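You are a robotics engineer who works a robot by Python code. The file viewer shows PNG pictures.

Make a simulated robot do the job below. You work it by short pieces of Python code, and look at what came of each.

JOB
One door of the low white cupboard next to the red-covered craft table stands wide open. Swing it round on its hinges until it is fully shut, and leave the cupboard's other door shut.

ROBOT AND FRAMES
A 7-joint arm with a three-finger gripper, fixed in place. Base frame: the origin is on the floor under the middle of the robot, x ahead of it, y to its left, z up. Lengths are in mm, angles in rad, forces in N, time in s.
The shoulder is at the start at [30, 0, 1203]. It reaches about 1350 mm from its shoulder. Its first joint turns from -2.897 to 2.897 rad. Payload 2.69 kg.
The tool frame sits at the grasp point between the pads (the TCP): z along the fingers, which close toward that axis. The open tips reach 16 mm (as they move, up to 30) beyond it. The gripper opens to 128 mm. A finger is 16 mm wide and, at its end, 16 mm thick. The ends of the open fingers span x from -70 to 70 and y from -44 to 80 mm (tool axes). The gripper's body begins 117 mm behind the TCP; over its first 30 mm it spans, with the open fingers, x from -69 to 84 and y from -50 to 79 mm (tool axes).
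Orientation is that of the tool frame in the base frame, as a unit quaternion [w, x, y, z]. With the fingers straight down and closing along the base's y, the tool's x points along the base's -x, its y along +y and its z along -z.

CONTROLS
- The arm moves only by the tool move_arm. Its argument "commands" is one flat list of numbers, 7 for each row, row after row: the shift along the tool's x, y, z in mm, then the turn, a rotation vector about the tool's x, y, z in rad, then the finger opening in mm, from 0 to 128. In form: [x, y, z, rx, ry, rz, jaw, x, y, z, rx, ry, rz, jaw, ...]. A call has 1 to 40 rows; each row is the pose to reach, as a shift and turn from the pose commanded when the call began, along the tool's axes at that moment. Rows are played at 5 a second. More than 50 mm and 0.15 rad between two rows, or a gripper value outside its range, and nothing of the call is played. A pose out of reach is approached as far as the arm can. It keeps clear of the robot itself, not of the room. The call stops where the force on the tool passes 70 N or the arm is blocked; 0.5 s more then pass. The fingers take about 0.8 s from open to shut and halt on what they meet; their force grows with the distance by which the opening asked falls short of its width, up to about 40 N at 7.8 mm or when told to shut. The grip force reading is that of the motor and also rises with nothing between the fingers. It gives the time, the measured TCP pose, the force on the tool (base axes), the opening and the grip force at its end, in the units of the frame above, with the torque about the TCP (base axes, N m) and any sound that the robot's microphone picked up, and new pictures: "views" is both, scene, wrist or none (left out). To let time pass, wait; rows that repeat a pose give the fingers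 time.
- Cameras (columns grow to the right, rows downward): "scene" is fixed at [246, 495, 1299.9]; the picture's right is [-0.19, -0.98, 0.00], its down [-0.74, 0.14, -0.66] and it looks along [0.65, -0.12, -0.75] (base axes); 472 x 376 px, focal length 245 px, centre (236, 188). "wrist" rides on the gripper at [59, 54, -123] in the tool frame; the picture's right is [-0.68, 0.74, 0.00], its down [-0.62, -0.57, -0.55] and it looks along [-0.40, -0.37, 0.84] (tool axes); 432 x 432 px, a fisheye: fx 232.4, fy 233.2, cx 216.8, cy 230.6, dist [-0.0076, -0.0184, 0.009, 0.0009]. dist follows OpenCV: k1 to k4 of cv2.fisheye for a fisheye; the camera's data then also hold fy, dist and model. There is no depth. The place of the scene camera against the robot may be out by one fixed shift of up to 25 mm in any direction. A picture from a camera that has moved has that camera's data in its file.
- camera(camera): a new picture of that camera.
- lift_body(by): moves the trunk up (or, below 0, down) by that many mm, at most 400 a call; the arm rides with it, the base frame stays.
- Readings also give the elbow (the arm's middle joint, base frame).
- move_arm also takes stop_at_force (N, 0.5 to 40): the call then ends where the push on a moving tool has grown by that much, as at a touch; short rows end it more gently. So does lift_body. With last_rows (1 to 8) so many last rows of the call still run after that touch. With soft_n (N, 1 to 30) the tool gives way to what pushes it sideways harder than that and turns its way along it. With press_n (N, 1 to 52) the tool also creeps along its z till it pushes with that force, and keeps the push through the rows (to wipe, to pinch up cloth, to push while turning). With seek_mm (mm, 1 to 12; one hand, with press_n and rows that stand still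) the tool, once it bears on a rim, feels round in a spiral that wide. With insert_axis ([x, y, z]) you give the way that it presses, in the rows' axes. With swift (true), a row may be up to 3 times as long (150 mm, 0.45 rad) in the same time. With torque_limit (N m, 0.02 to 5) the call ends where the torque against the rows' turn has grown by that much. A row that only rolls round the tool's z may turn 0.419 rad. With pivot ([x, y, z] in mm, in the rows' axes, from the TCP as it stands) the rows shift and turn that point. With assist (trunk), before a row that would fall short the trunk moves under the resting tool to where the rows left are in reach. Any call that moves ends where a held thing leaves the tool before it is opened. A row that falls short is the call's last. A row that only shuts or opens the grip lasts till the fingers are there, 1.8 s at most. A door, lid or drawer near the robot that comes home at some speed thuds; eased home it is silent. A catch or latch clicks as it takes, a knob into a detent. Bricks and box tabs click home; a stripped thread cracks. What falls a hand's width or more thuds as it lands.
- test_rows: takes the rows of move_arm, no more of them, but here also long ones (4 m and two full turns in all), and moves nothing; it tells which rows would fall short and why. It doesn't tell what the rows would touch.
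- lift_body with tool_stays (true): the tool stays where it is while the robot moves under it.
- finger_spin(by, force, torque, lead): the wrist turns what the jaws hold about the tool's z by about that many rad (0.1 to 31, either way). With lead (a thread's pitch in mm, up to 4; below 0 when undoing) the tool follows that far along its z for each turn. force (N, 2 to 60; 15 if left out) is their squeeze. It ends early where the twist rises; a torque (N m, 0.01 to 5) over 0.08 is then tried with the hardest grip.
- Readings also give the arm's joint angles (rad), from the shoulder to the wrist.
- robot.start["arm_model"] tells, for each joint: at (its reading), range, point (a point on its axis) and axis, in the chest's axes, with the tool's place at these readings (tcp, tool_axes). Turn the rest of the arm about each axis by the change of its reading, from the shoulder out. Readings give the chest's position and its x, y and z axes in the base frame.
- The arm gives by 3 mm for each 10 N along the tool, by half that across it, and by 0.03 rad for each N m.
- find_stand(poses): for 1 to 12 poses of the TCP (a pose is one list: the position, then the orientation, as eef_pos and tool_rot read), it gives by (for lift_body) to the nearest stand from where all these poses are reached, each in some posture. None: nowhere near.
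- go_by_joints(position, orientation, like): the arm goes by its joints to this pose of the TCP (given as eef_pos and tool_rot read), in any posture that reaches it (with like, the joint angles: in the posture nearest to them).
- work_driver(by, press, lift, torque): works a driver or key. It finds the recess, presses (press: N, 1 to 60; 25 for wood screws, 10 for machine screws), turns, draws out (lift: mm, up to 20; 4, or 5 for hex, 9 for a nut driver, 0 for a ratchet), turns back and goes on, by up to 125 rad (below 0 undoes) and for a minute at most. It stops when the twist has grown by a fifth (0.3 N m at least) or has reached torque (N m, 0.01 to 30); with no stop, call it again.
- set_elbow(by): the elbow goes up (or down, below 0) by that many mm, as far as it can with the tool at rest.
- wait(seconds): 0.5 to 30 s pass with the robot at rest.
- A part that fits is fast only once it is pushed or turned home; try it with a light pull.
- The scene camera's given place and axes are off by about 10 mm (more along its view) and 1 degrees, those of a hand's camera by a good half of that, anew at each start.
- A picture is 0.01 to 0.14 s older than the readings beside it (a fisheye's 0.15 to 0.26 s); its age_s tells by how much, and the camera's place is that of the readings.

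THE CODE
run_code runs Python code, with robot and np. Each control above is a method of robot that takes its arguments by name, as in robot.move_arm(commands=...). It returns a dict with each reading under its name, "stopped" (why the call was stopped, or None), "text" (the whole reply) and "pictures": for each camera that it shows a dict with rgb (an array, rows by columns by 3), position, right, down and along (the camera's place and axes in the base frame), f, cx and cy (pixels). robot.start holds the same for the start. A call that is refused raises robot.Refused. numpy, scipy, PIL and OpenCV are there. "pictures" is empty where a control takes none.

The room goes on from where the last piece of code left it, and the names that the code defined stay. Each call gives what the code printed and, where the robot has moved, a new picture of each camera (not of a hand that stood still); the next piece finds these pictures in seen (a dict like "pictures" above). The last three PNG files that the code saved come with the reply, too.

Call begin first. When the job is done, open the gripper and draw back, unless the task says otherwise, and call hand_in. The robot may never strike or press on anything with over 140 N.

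Request:
begin()

```text
The code runs in /workdir/runs/start0.
time_s: 0.0
eef_pos: [695.9, 54.6, 879.3]
tool_rot: [0.0, 0.001, 1.0, 0.0]
force: [1.0, 0.4, 0.1]
ft_torque: [0.01, 0.01, 0.02]
grip_width: 127.9
gripper_force: 0.1
joint angles: [-0.08, 0.304, 0.773, 1.473, 0.0, 0.592, 0.08]
elbow: [374.6, 25.0, 1557.8]
trunk travel left (down, up): [-150.0, 200.0]
chest position: [-0.0, -0.0, 1201.5]
chest axes: [[1.0, -0.0002, -0.0001], [0.0002, 1.0, 0.0], [0.0001, 0.0, 1.0]]
at 0 s; pictures: scene, wrist
```

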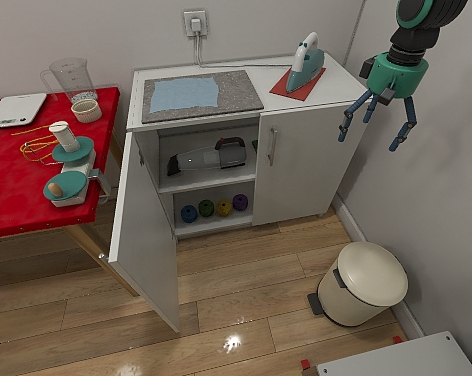

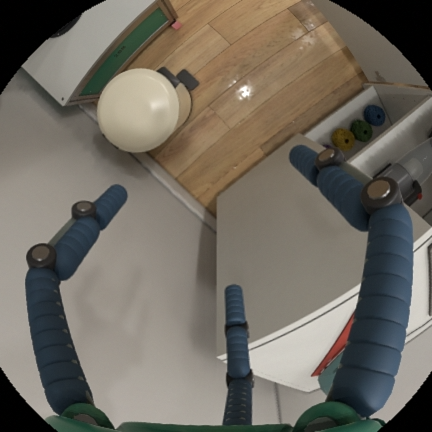

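```python
from PIL import Image
import cv2
s=robot.start
print(s.keys())
for k,v in s['pictures'].items():
    print(k,{a:b for a,b in v.items() if a!='rgb'})
    im=Image.fromarray(v['rgb']); im.resize((im.width*3,im.height*3),Image.LANCZOS).save(k+'_big.png')
print(s['arm_model'])
```

```text
dict_keys(['stopped', 'text', 'time_s', 'eef_pos', 'tool_rot', 'force', 'ft_torque', 'grip_width', 'gripper_force', 'joint angles', 'elbow', 'trunk travel left (down, up)', 'chest position', 'chest axes', 'pictures', 'arm_model'])
scene {'position': array([ 246. ,  495. , 1299.9]), 'right': array([-0.1865, -0.9825,  0.    ]), 'down': array([-0.739 ,  0.1403, -0.659 ]), 'along': array([ 0.6474, -0.1229, -0.7522]), 'f': 245.1, 'cx': 236.0, 'cy': 188.0, 'age_s': 0.085}
wrist {'position': array([ 638.6,  108. , 1001.7]), 'right': array([ 6.758e-01,  7.372e-01, -1.000e-04]), 'down': array([ 0.6165, -0.565 ,  0.5483]), 'along': array([ 0.4041, -0.3706, -0.8363]), 'f': 232.4, 'cx': 216.8, 'cy': 230.6, 'fy': 233.2, 'dist': array([-0.0076, -0.0184,  0.009 ,  0.0009]), 'model': 'fisheye', 'age_s': 0.205}
{'at': [-0.08011, 0.30439, 0.77318, 1.47253, -0.00017, 0.59132, 0.08029], 'range': [[-2.86234, 2.86234], [-1.46608, 2.05949], [-0.45379, 1.65806], [0.03491, 2.56563], [-2.86234, 2.86234], [-2.00713, 2.00713], [-3.00197, 3.00197]], 'point': [[29.9, 0.0, -177.7], [29.9, 0.0, 0.3], [112.2, 6.6, 263.2], [375.4, 27.7, 354.1], [503.1, 38.0, 244.0], [695.5, 53.4, -43.2], [695.5, 53.4, -113.2]], 'axis': [[0.0001, 0.0, -1.0], [-0.0801, 0.9968, 0.0], [-0.0801, 0.9968, 0.0], [-0.0801, 0.9968, 0.0], [0.5559, 0.0447, -0.8301], [-0.0801, 0.9968, 0.0], [0.0002, 0.0, -1.0]], 'slides': [False, False, False, False, False, False, False], 'tcp': [695.5, 53.4, -323.2], 'tool_axes': [[-1.0, 0.0001, -0.0002], [0.0001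, 1.0, 0.0], [0.0002, 0.0, -1.0]]}
at 0 s; pictures: scene_big.png, wrist_big.png
```

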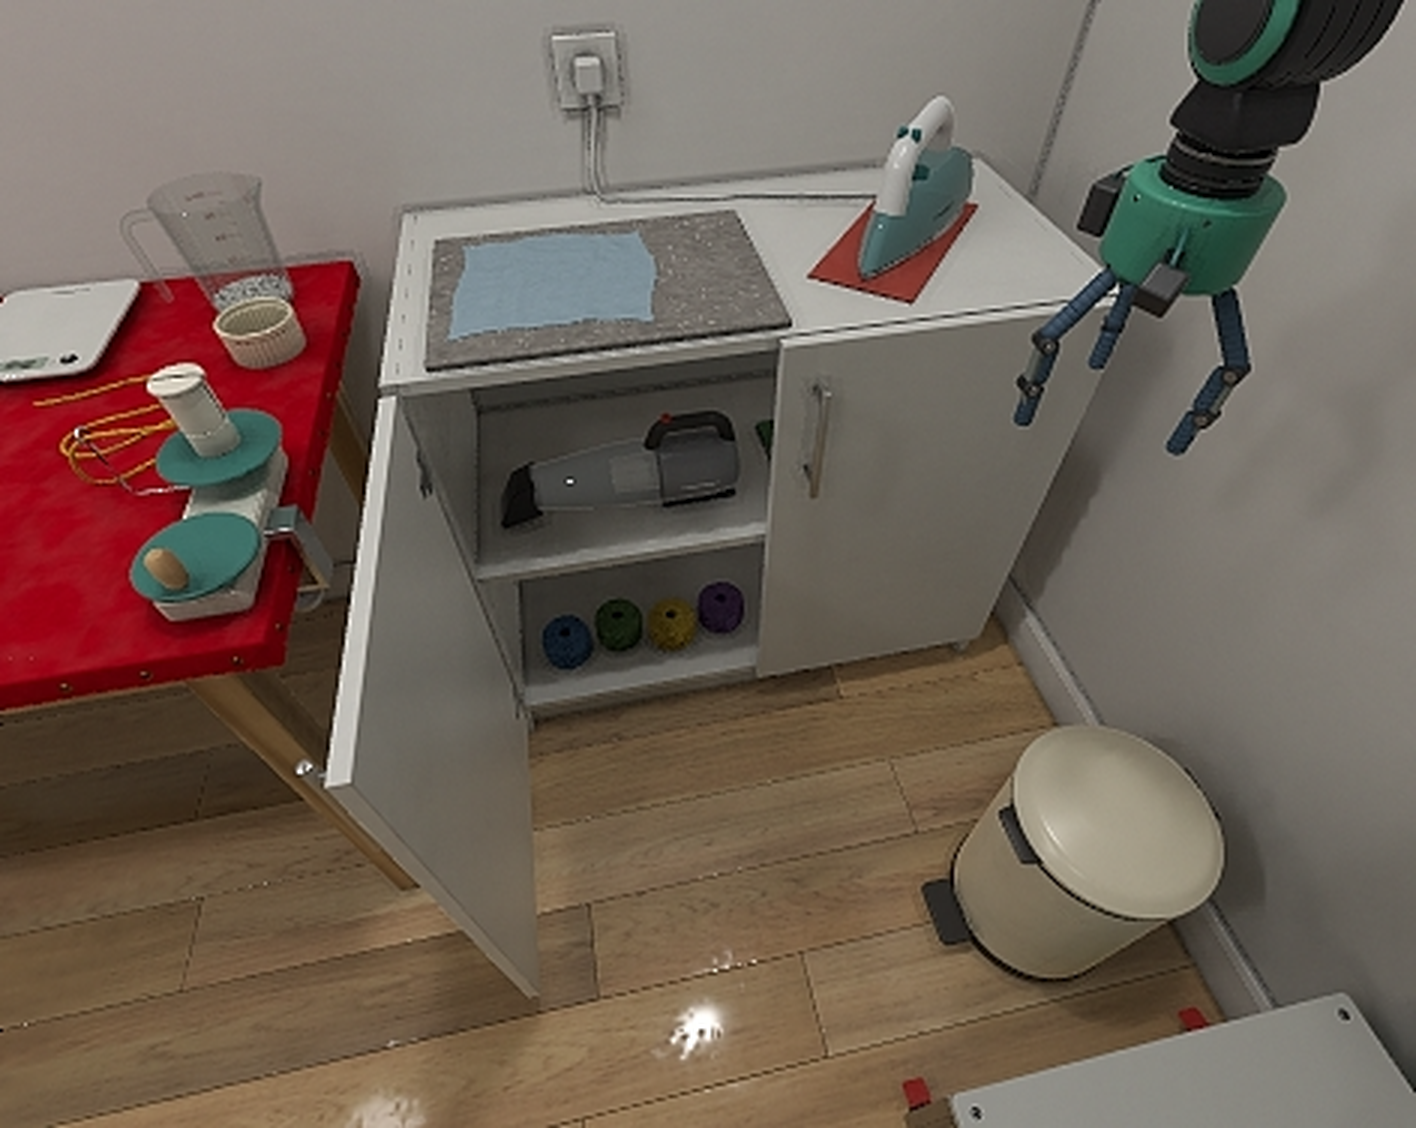

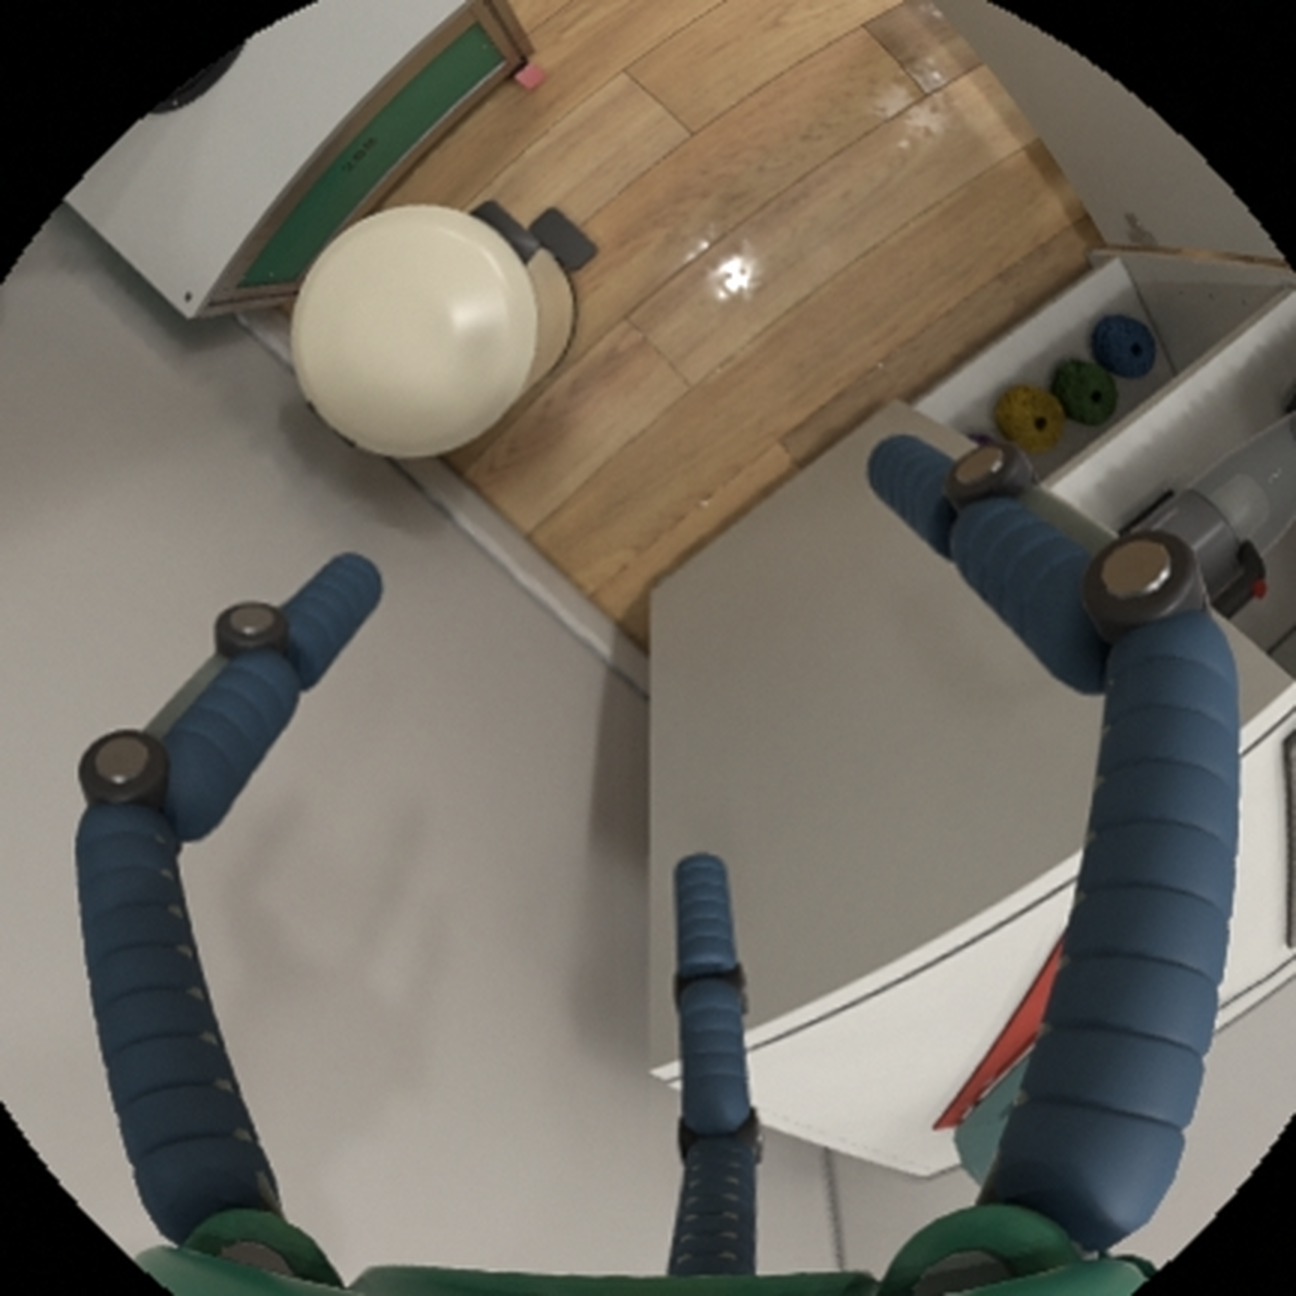

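```python
def ray(c,u,v):
    if c.get('model')=='fisheye':
        K=np.array([[c['f'],0,c['cx']],[0,c['fy'],c['cy']],[0,0,1.]])
        x=(u-c['cx'])/c['f']; y=(v-c['cy'])/c['fy']; td=np.hypot(x,y); k=c['dist']; t=td
        for _ in range(20):
            t=td/(1+k[0]*t**2+k[1]*t**4+k[2]*t**6+k[3]*t**8)
        d=np.array([x/td*np.sin(t),y/td*np.sin(t),np.cos(t)])
    else:
        d=np.array([(u-c['cx'])/c['f'],(v-c['cy'])/c['f'],1.])
    d=d[0]*np.array(c['right'])+d[1]*np.array(c['down'])+d[2]*np.array(c['along'])
    return np.array(c['position'],float),d/np.linalg.norm(d)
def proj(c,p):
    q=np.array(p,float)-c['position']; q=np.array([q@c['right'],q@c['down'],q@c['along']])
    if c.get('model')=='fisheye':
        r=np.hypot(q[0],q[1]); t=np.arctan2(r,q[2]); k=c['dist']; td=t*(1+k[0]*t**2+k[1]*t**4+k[2]*t**6+k[3]*t**8)
        return np.array([c['cx']+c['f']*td*q[0]/r,c['cy']+c['fy']*td*q[1]/r])
    return np.array([c['cx']+c['f']*q[0]/q[2],c['cy']+c['f']*q[1]/q[2]])
def B(u,v,k=3): return ((u+.5)/k-.5,(v+.5)/k-.5)
def tri(*rs):
    A=np.zeros((3,3));b=np.zeros(3)
    for o,d in rs:
        M=np.eye(3)-np.outer(d,d);A+=M;b+=M@o
    p=np.linalg.solve(A,b)
    return p.round(1),[round(float(np.linalg.norm(np.cross(p-o,d))),1) for o,d in rs]
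def onz(r,z):
    o,d=r; return (o+d*(z-o[2])/d[2]).round(1)
S0=s['pictures']['scene'];W0=s['pictures']['wrist']
for n,a,b in [('RBL',(757,677),(897,402)),('RBR',(978,637),(652,592)),('RTR',(1115,302),(652,1073)),('RTL',(781,345),(1296,683)),('HB',(527,712),(1100,250)),('blue',(566,632),(1135,349)),('yel',(672,615),(1040,423)),('mat',(912,301),(937,1128))]:
    print(n,tri(ray(S0,*B(*a)),ray(W0,*B(*b))))
for z in (700,720,740,760,780):
    print(z,[onz(ray(S0,*B(*a)),z) for a in [(379,399),(396,398),(327,785),(351,783),(781,345),(305,768)]])
for z in (0,30,50,70): print(z,onz(ray(S0,*B(538,997)),z),onz(ray(S0,*B(757,677)),z))
```

```text
RBL (array([957.3, 261.1, 122.6]), [10.7, 10.7])
RBR (array([ 915.6, -134.6,  212.3]), [7.7, 7.7])
RTR (array([-562.1, 1208.5, 1797. ]), [16.7, 16.7])
RTL (array([974.3, 268.7, 804.6]), [16.6, 16.6])
HB (array([976.6, 689.3,  85.4]), [18.3, 18.3])
blue (array([1083.8,  601.8,  176.3]), [12.6, 12.6])
yel (array([1077.1,  401.3,  188.7]), [12.6, 12.6])
mat (array([1088.7,    4.4,  822.9]), [61.3, 61.3])
700 [array([1138.7,  779.7,  700. ]), array([1136.7,  757.3,  700. ]), array([576.6, 766.4, 700. ]), array([574.6, 746.4, 700. ]), array([1165. ,  212.8,  700. ]), array([596.5, 787.6, 700. ])]
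720 [array([1108.9,  770.2,  720. ]), array([1107. ,  748.6,  720. ]), array([565.6, 757.4, 720. ]), array([563.7, 738. , 720. ]), array([1134.3,  222.2,  720. ]), array([584.9, 777.9, 720. ])]
740 [array([1079.2,  760.7,  740. ]), array([1077.3,  739.8,  740. ]), array([554.6, 748.3, 740. ]), array([552.7, 729.6, 740. ]), array([1103.7,  231.6,  740. ]), array([573.2, 768.1, 740. ])]
760 [array([1049.4,  751.2,  760. ]), array([1047.6,  731.1,  760. ]), array([543.5, 739.3, 760. ]), array([541.8, 721.2, 760. ]), array([1073.1,  241. ,  760. ]), array([561.5, 758.4, 760. ])]
780 [array([1019.6,  741.7,  780. ]), array([1017.9,  722.3,  780. ]), array([532.5, 730.2, 780. ]), array([530.8, 712.8, 780. ]), array([1042.4,  250.4,  780. ]), array([549.8, 748.6, 780. ])]
0 [538.8 709.5   0. ] [1042.9  242.4    0. ]
30 [532.  704.6  30. ] [1024.5  248.2   30. ]
50 [527.5 701.3  50. ] [1012.2  252.1   50. ]
70 [523. 698.  70.] [1000.  256.   70.]
at 0 s; pictures: none, as the robot has not moved
```

```python
from scipy.spatial.transform import Rotation as Ro, Slerp
def q2R(q): return Ro.from_quat([q[1],q[2],q[3],q[0]])
def R2q(R):
    q=R.as_quat(); return [q[3],q[0],q[1],q[2]]
last=robot.start
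def rows_for(way,jaw,step=30,rstep=0.1):
    p0=np.array(last['eef_pos']);R0=q2R(last['tool_rot'])
    rows=[];pp=p0;Rp=R0
    for p,R in way:
        p=np.array(p,float)
        n=max(1,int(np.ceil(np.linalg.norm(p-pp)/step)),int(np.ceil((Rp.inv()*R).magnitude()/rstep)))
        rv=(Rp.inv()*R).as_rotvec()
        for i in range(1,n+1):
            pi=pp+(p-pp)*i/n;Ri=Rp*Ro.from_rotvec(rv*i/n)
            rows+=list(R0.inv().apply(pi-p0))+list((R0.inv()*Ri).as_rotvec())+[jaw]
        pp=p;Rp=R
    return [float(x) for x in rows]
def show(r):
    print({k:r.get(k) for k in ['stopped','time_s','eef_pos','tool_rot','force','ft_torque','grip_width','joint angles','elbow']})
    for l in r['text'].splitlines():
        if any(w in l.lower() for w in ['sound','click','thud','short','heard']): print('  >>',l)
def go(way,jaw,step=30,rstep=0.1,**kw):
    global last
    last=robot.move_arm(commands=rows_for(way,jaw,step,rstep),**kw); show(last); return last
Rdown=Ro.from_matrix(np.array([[-1,0,0],[0,1,0],[0,0,-1.]]))
def Rz(deg): return Ro.from_euler('z',deg,degrees=True)
def big(c,name,k=3):
    im=Image.fromarray(c['rgb']); im.resize((im.width*k,im.height*k),Image.LANCZOS).save(name)
way=[((696,55,960),Rdown),((680,380,980),Rz(90)*Rdown)]
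print(robot.test_rows(commands=rows_for(way,128))['text'])
r=go(way,128,views='both')
W1=r['pictures']['wrist'];big(W1,'w1.png')
```

```text
every row is in reach
{'stopped': None, 'time_s': 4.3, 'eef_pos': [679.8, 378.2, 979.6], 'tool_rot': [0.0, 0.709, -0.706, 0.003], 'force': [0.5, 0.2, -0.4], 'ft_torque': [0.0, 0.01, -0.02], 'grip_width': 127.9, 'joint angles': [-0.529, 0.356, 0.63, 1.342, -0.007, 0.813, -1.042], 'elbow': [335.7, 177.8, 1575.0]}
at 4 s; pictures: scene, wrist, w1.png
```

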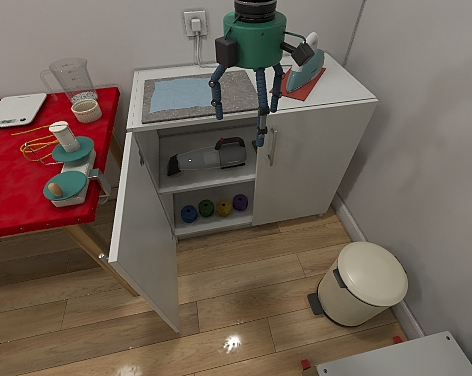

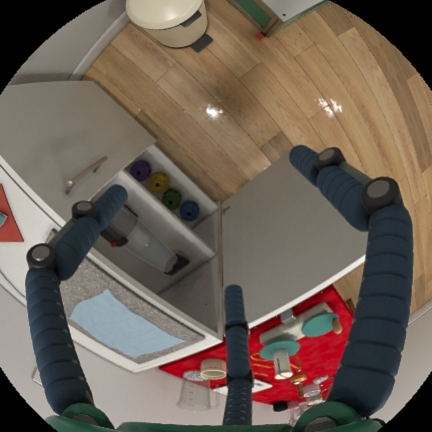

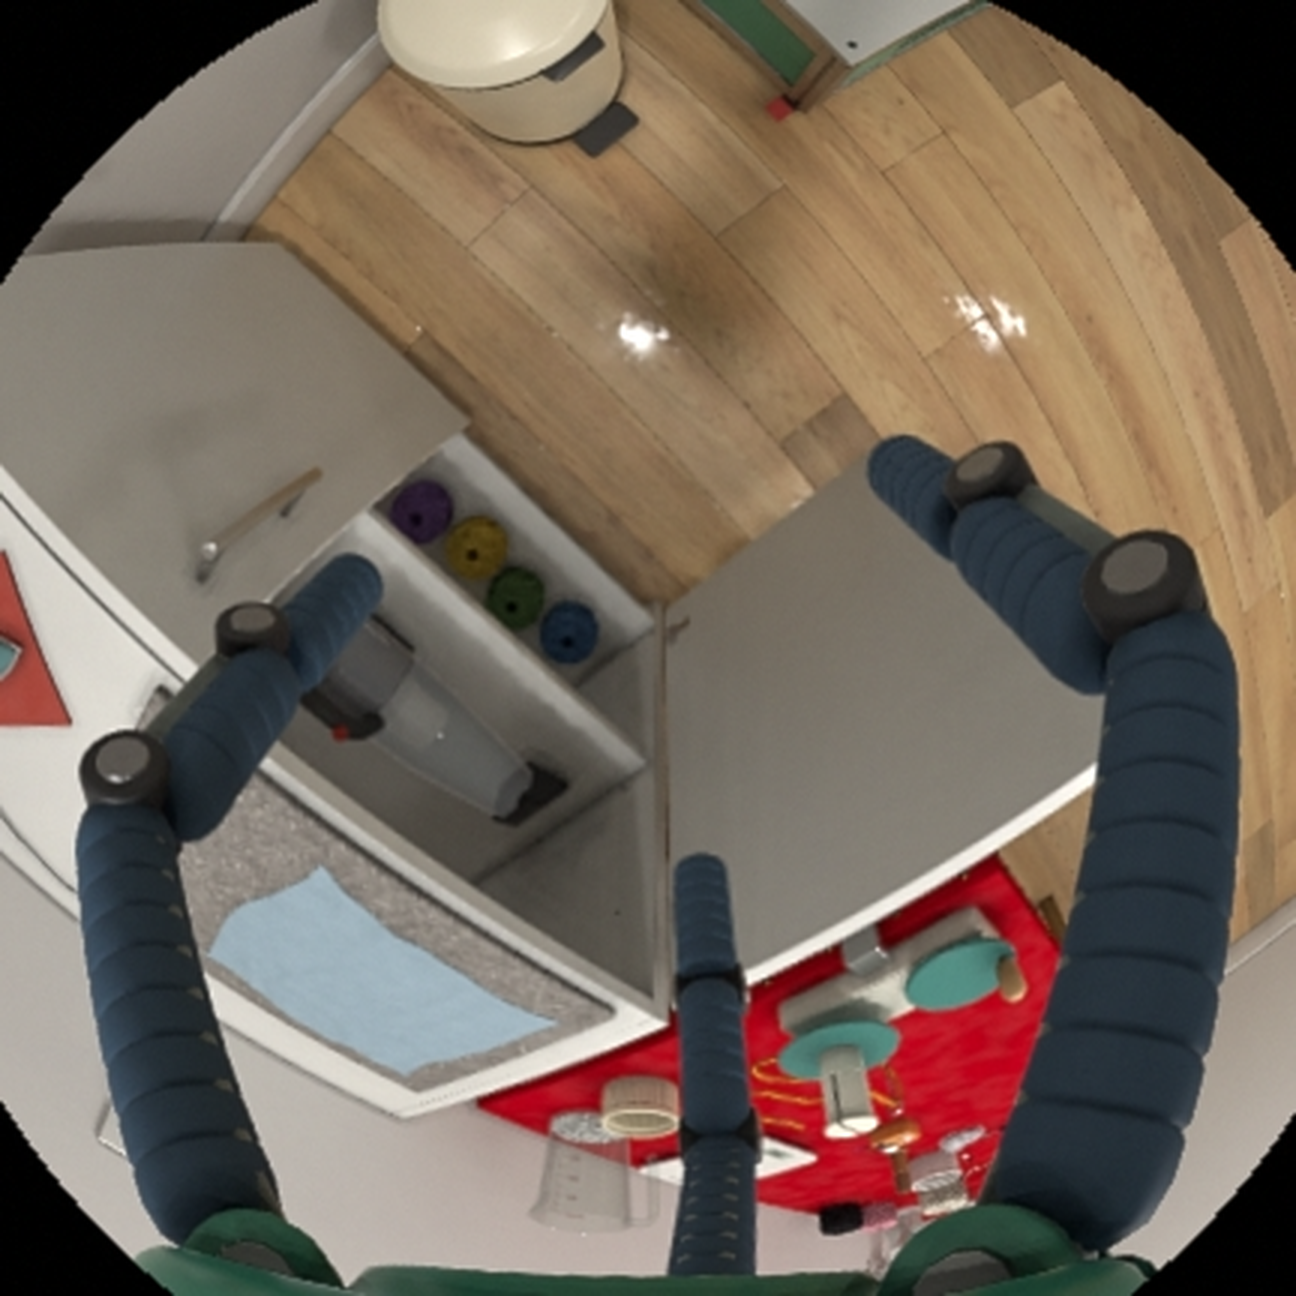

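```python
for n,a,b,c in [('RBL',(757,677),(897,402),(470,421)),('RBR',(978,637),(652,592),(277,243)),('blue',(566,632),(1135,349),(567,641)),('yel',(672,615),(1040,423),(473,555))]:
    print(n,tri(ray(W0,*B(*b)),ray(W1,*B(*c))),tri(ray(S0,*B(*a)),ray(W1,*B(*c))))
for n,a,c in [('mat',(912,301),(71,724)),('topFL',(381,386),(668,1024)),('topBL',(402,210),(405,1118)),('tablecorner',(283,663),(1000,857)),('handleTop',(824,393),(208,550)),('handleBot',(813,495),(320,472)),('cloth',(450,337),(556,1023))]:
    print(n,tri(ray(S0,*B(*a)),ray(W1,*B(*c))))
way=[((560,690,1000),Rz(90)*Rdown)]
print(robot.test_rows(commands=rows_for(way,128))['text'])
r=go(way,128,views='both')
W2=r['pictures']['wrist'];big(W2,'w2.png')
```

```text
RBL (array([974.8, 269.4,  35.7]), [3.4, 3.4]) (array([919.3, 279.3, 199.7]), [2.2, 2.2])
RBR (array([ 976.6, -201.5,   16.7]), [1.0, 1.0]) (array([899.9, -99.9, 247.1]), [8.4, 8.4])
blue (array([1098.7,  625.6,  120.8]), [0.9, 0.9]) (array([1048.6,  596.1,  234. ]), [6.9, 6.9])
yel (array([1100.5,  419.1,  116.7]), [1.3, 1.3]) (array([1032.7,  408.2,  261.6]), [4.5, 4.5])
mat (array([ 589.8,  323.8, 1110.4]), [14.2, 14.2])
topFL (array([978.3, 720.5, 812.1]), [10.2, 10.2])
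topBL (array([1451.9,  741.5,  800.1]), [14.9, 14.9])
tablecorner (array([679.7, 802.1, 746.6]), [0.9, 0.9])
handleTop (array([841.2, 255.3, 846.9]), [6.6, 6.6])
handleBot (array([857. , 248.4, 688.9]), [3.2, 3.2])
cloth (array([1033.3,  643.8,  827.6]), [12.8, 12.8])
every row is in reach
{'stopped': None, 'time_s': 7.2, 'eef_pos': [561.2, 689.4, 1002.8], 'tool_rot': [-0.001, 0.707, -0.707, -0.001], 'force': [-0.7, -0.5, 0.1], 'ft_torque': [-0.03, -0.02, 0.0], 'grip_width': 127.9, 'joint angles': [-0.916, 0.597, 0.482, 1.065, 0.002, 0.997, -0.656], 'elbow': [285.8, 331.6, 1522.6]}
at 7 s; pictures: scene, wrist, w2.png
```

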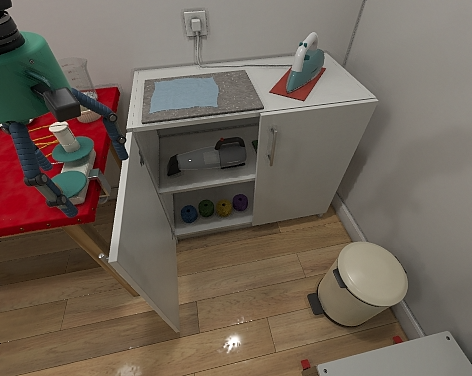

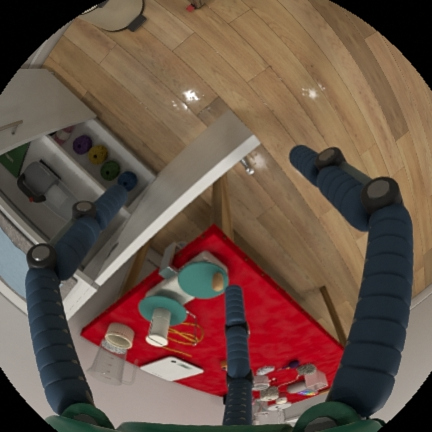

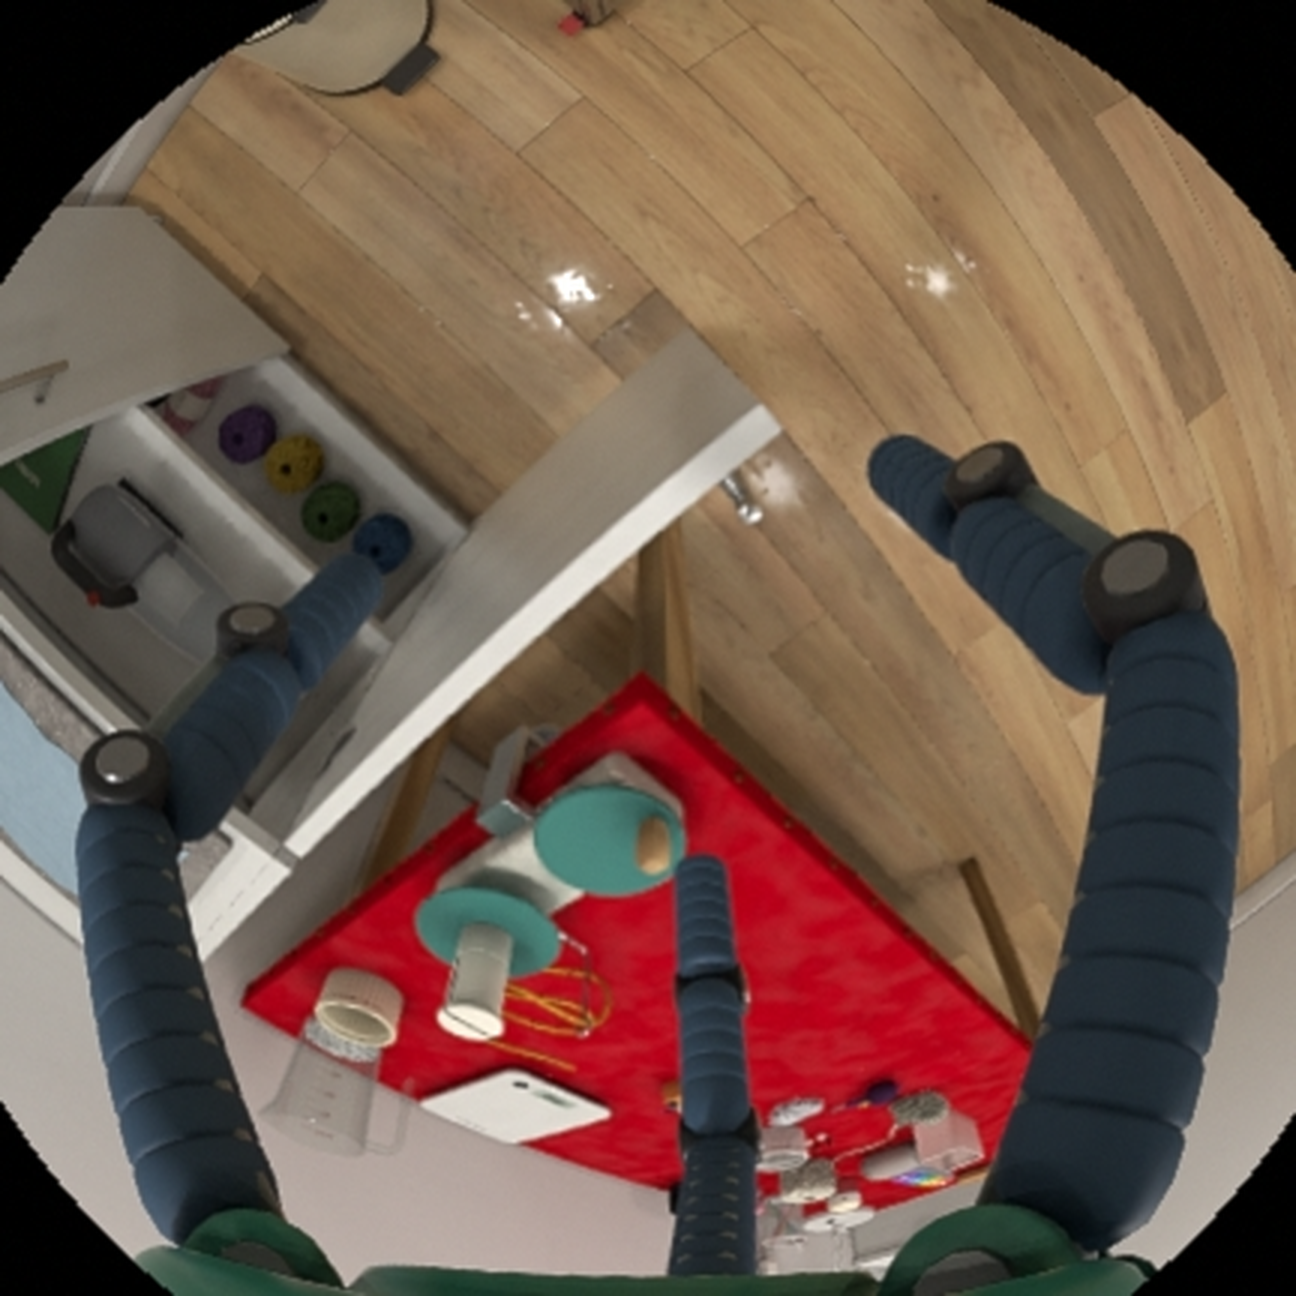

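```python
for n,a,b,c in [('doorTopOut',(327,785),None,(781,428)),('doorTopIn',(351,783),None,(763,405)),('hingeOut',(379,399),None,(298,858)),('hingeIn',(396,398),None,(285,843)),('handle',(305,768),None,(749,513)),('doorBot',(538,997),None,(690,327)),('tablecorner',(283,650),(1000,868),(643,688)),('RBL',(757,677),(470,421),(288,346)),('topFL',(381,386),(668,1024),(291,870)),('hbot',(813,495),(320,472),(66,366)),('crank',(160,558),(1015,990),(655,860)),('spool',(177,378),(851,1125),(470,1020)),('blue',(566,632),(567,641),(375,550))]:
    print(n,'S-W2',tri(ray(S0,*B(*a)),ray(W2,*B(*c))), 'W1-W2',tri(ray(W1,*B(*b)),ray(W2,*B(*c))) if b else None)
# inner top edge in W1
for z in (780,800,820):
    print(z,[onz(ray(W1,*B(*p)),z) for p in [(1093,765),(750,972),(1090,788),(750,987)]],[onz(ray(W2,*B(*p)),z) for p in [(763,405),(781,428),(285,843),(298,858)]])
r=go([((500,690,1000),Rz(90)*Rdown)]*6,0,views='both')
big(r['pictures']['scene'],'s3.png');big(r['pictures']['wrist'],'w3.png');W3=r['pictures']['wrist']
```

```text
doorTopOut S-W2 (array([507.8, 712.6, 824.2]), [2.3, 2.3]) W1-W2 None
doorTopIn S-W2 (array([507.6, 699.1, 821.1]), [3.4, 3.4]) W1-W2 None
hingeOut S-W2 (array([868.3, 697.9, 872.7]), [8.0, 8.0]) W1-W2 None
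hingeIn S-W2 (array([880.9, 687.3, 861.5]), [9.7, 9.7]) W1-W2 None
handle S-W2 (array([549. , 749.8, 781. ]), [1.6, 1.6]) W1-W2 None
doorBot S-W2 (array([510.1, 700.6, 111.9]), [10.2, 10.2]) W1-W2 None
tablecorner S-W2 (array([660.8, 786. , 787.2]), [4.3, 4.3]) W1-W2 (array([681.9, 810.7, 748.5]), [4.0, 4.0])
RBL S-W2 (array([929.6, 285.9, 164.5]), [14.8, 14.8]) W1-W2 (array([953.3, 271.7,  86.3]), [1.6, 1.6])
topFL S-W2 (array([901.7, 702.7, 862.5]), [10.1, 10.1]) W1-W2 (array([975.8, 721.6, 800. ]), [1.1, 1.1])
hbot S-W2 (array([910.6, 234. , 613.9]), [18.2, 18.2]) W1-W2 (array([915.7, 226.4, 580.1]), [0.1, 0.1])
crank S-W2 (array([680.8, 825.8, 889.3]), [3.6, 3.6]) W1-W2 (array([720.5, 866.4, 832.9]), [0.5, 0.5])
spool S-W2 (array([ 611.9,  698.7, 1071.1]), [9.4, 9.4]) W1-W2 (array([891.6, 862.7, 888.4]), [0.9, 0.9])
blue S-W2 (array([1020.7,  606.3,  267.3]), [11.2, 11.2]) W1-W2 (array([1078.3,  613.3,  158.1]), [1.5, 1.5])
780 [array([580.4, 727.9, 780. ]), array([894. , 730.4, 780. ]), array([589.8, 748.5, 780. ]), array([908.1, 749.5, 780. ])] [array([506.4, 711.9, 780. ]), array([507., 727., 780.]), array([975.5, 707.2, 780. ]), array([982. , 723.8, 780. ])]
800 [array([583.2, 702.6, 800. ]), array([877.5, 705. , 800. ]), array([592., 722., 800.]), array([890.6, 722.9, 800. ])] [array([506.5, 707.2, 800. ]), array([507. , 721.5, 800. ]), array([948.6, 702.9, 800. ]), array([954.7, 718.5, 800. ])]
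820 [array([586. , 677.3, 820. ]), array([860.9, 679.6, 820. ]), array([594.2, 695.5, 820. ]), array([873.2, 696.3, 820. ])] [array([506.6, 702.6, 820. ]), array([507.1, 716. , 820. ]), array([921.7, 698.5, 820. ]), array([927.5, 713.2, 820. ])]
{'stopped': None, 'time_s': 8.9, 'eef_pos': [499.2, 691.5, 998.2], 'tool_rot': [0.0, -0.707, 0.708, 0.004], 'force': [0.1, -0.6, 0.0], 'ft_torque': [-0.01, 0.02, 0.0], 'grip_width': 2.5, 'joint angles': [-0.97, 0.515, 0.525, 1.159, 0.012, 0.942, -0.606], 'elbow': [255.3, 326.1, 1544.9]}
at 9 s; pictures: scene, wrist, s3.png, w3.png
```

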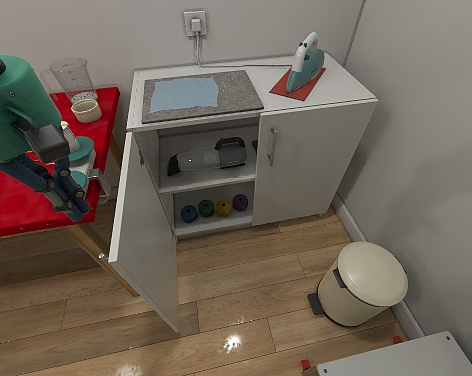

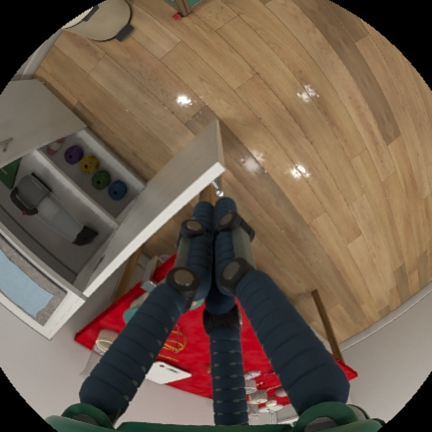

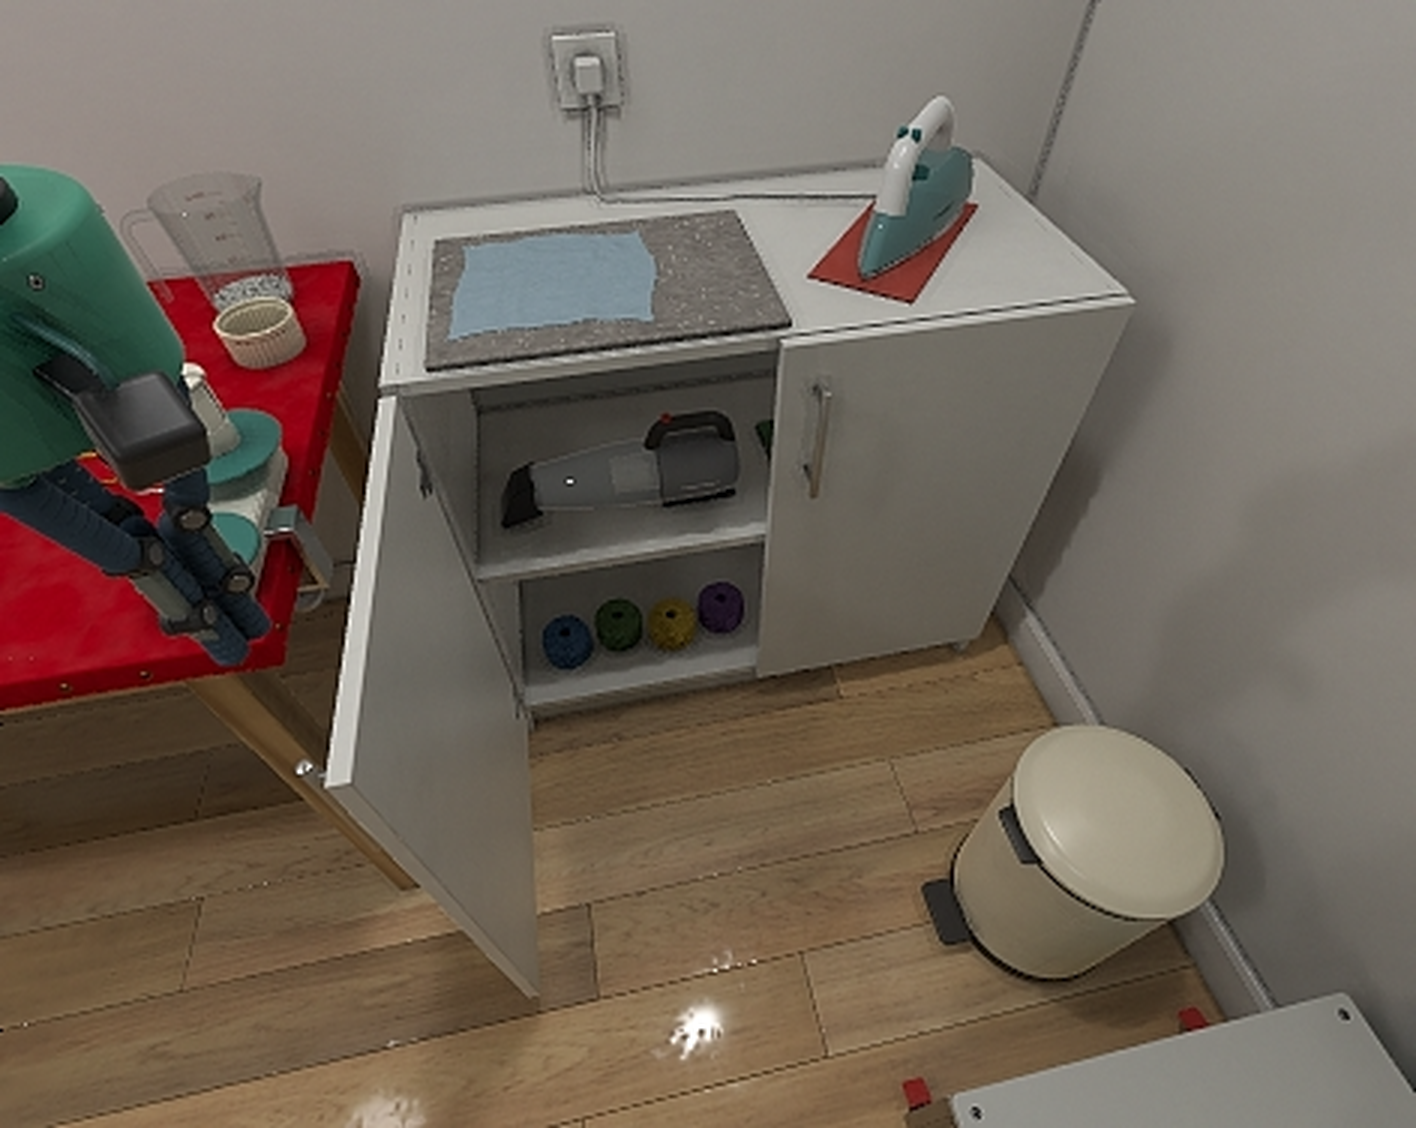

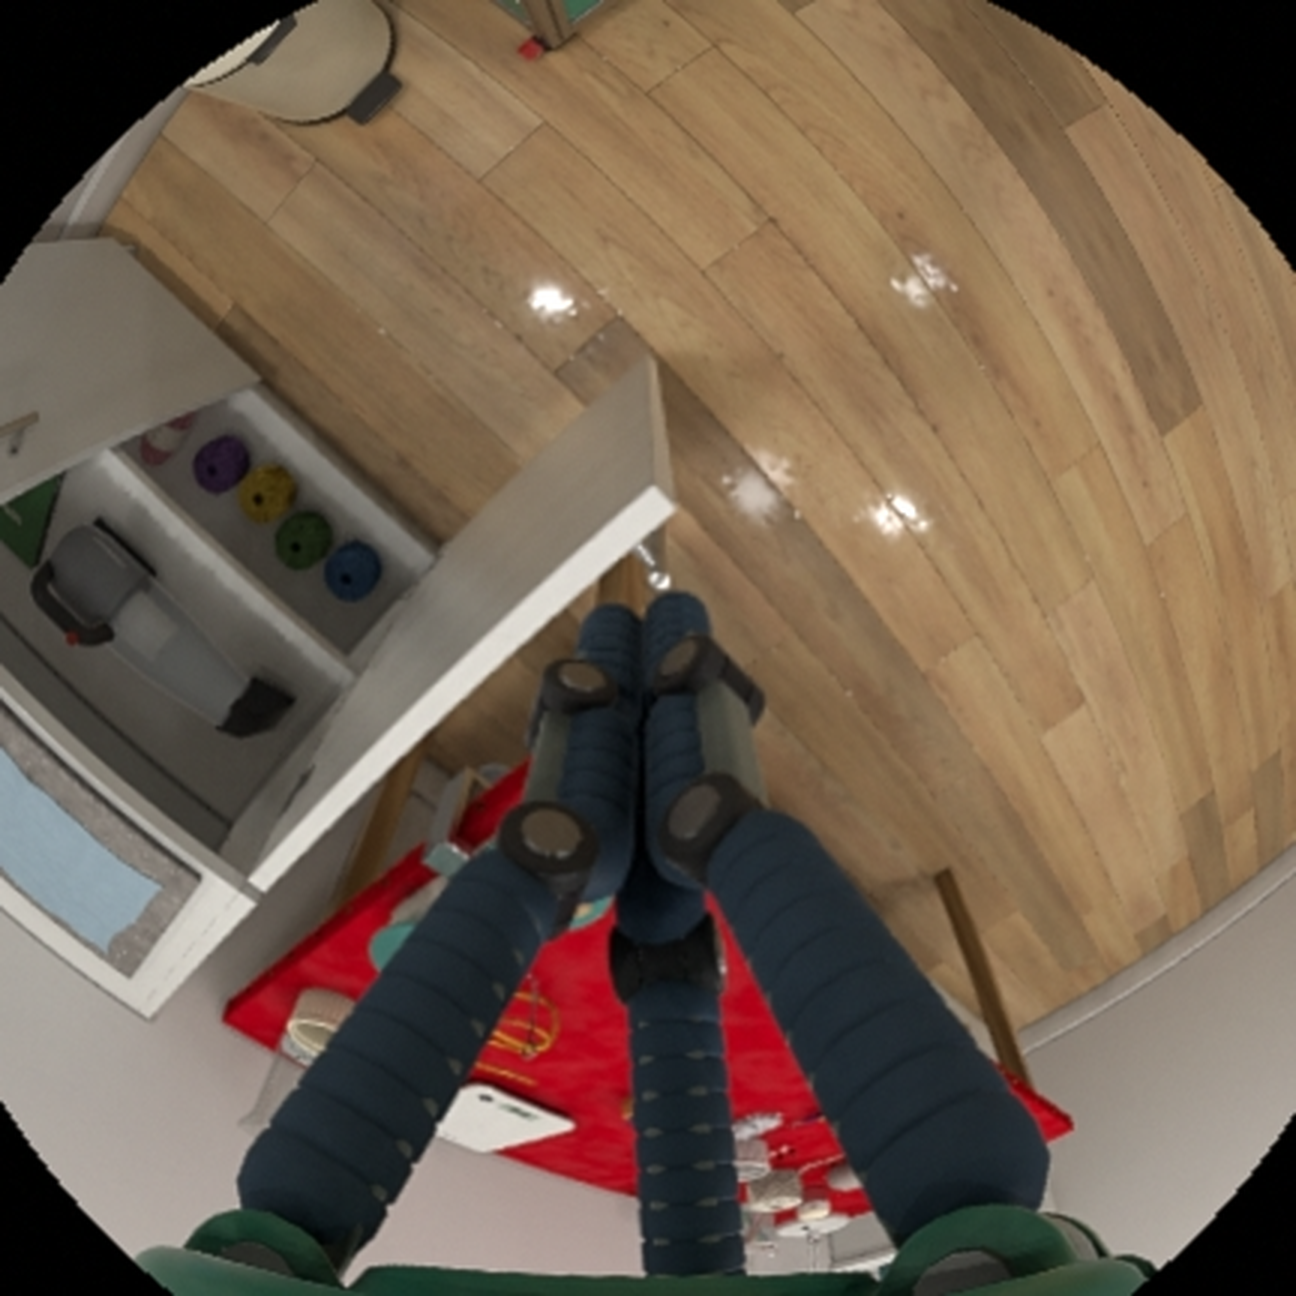

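```python
for n,b,c in [('out',(781,428),(676,508)),('in',(763,405),(655,484)),('handle',(749,513),(659,578)),('hingeOut',(298,858),(262,892))]:
    print(n,tri(ray(W2,*B(*b)),ray(W3,*B(*c))))
H=np.array([957.,722.,0])
def pose(th,r=355,d=26,z=775,tilt=25):
    t=np.radians(th);u=np.array([-np.sin(t),-np.cos(t),0]);n=np.array([-np.cos(t),np.sin(t),0])
    R=Rz(90-th)*Ro.from_euler('x',-tilt,degrees=True)*Rdown
    return H+r*u+d*n+np.array([0,0,z]),R
p,R=pose(90,d=50,z=880,tilt=10);print(p,R.apply([0,0,1]))
way=[pose(90,d=50,z=990,tilt=10),pose(90,d=50,z=880,tilt=10)]
full=way+[pose(90,d=50,tilt=10)]+[pose(t,tilt=min(25,10+(90-t)*0.75)) for t in range(90,-1,-10)]
print(robot.test_rows(commands=rows_for(full,0,step=500,rstep=3))['text'])
r=go(way,0,views='both')
big(r['pictures']['scene'],'s4.png');big(r['pictures']['wrist'],'w4.png');W4=r['pictures']['wrist']
```

```text
out (array([507. , 719.2, 803.5]), [1.3, 1.3])
in (array([506.4, 704.3, 803.6]), [2.0, 2.0])
handle (array([551.5, 758.1, 755.6]), [2.0, 2.0])
hingeOut (array([967.7, 719.7, 790.1]), [1.3, 1.3])
[602. 772. 880.] [ 0.         -0.17364818 -0.98480775]
every row is in reach
{'stopped': None, 'time_s': 13.4, 'eef_pos': [602.7, 772.6, 879.7], 'tool_rot': [0.0, 0.001, 0.996, -0.088], 'force': [-0.4, -0.7, 0.3], 'ft_torque': [-0.01, 0.01, -0.01], 'grip_width': 2.5, 'joint angles': [-0.962, 1.093, 0.286, 0.642, -0.105, 1.267, 1.004], 'elbow': [330.8, 433.2, 1339.7]}
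at 13 s; pictures: scene, wrist, s4.png, w4.png
```

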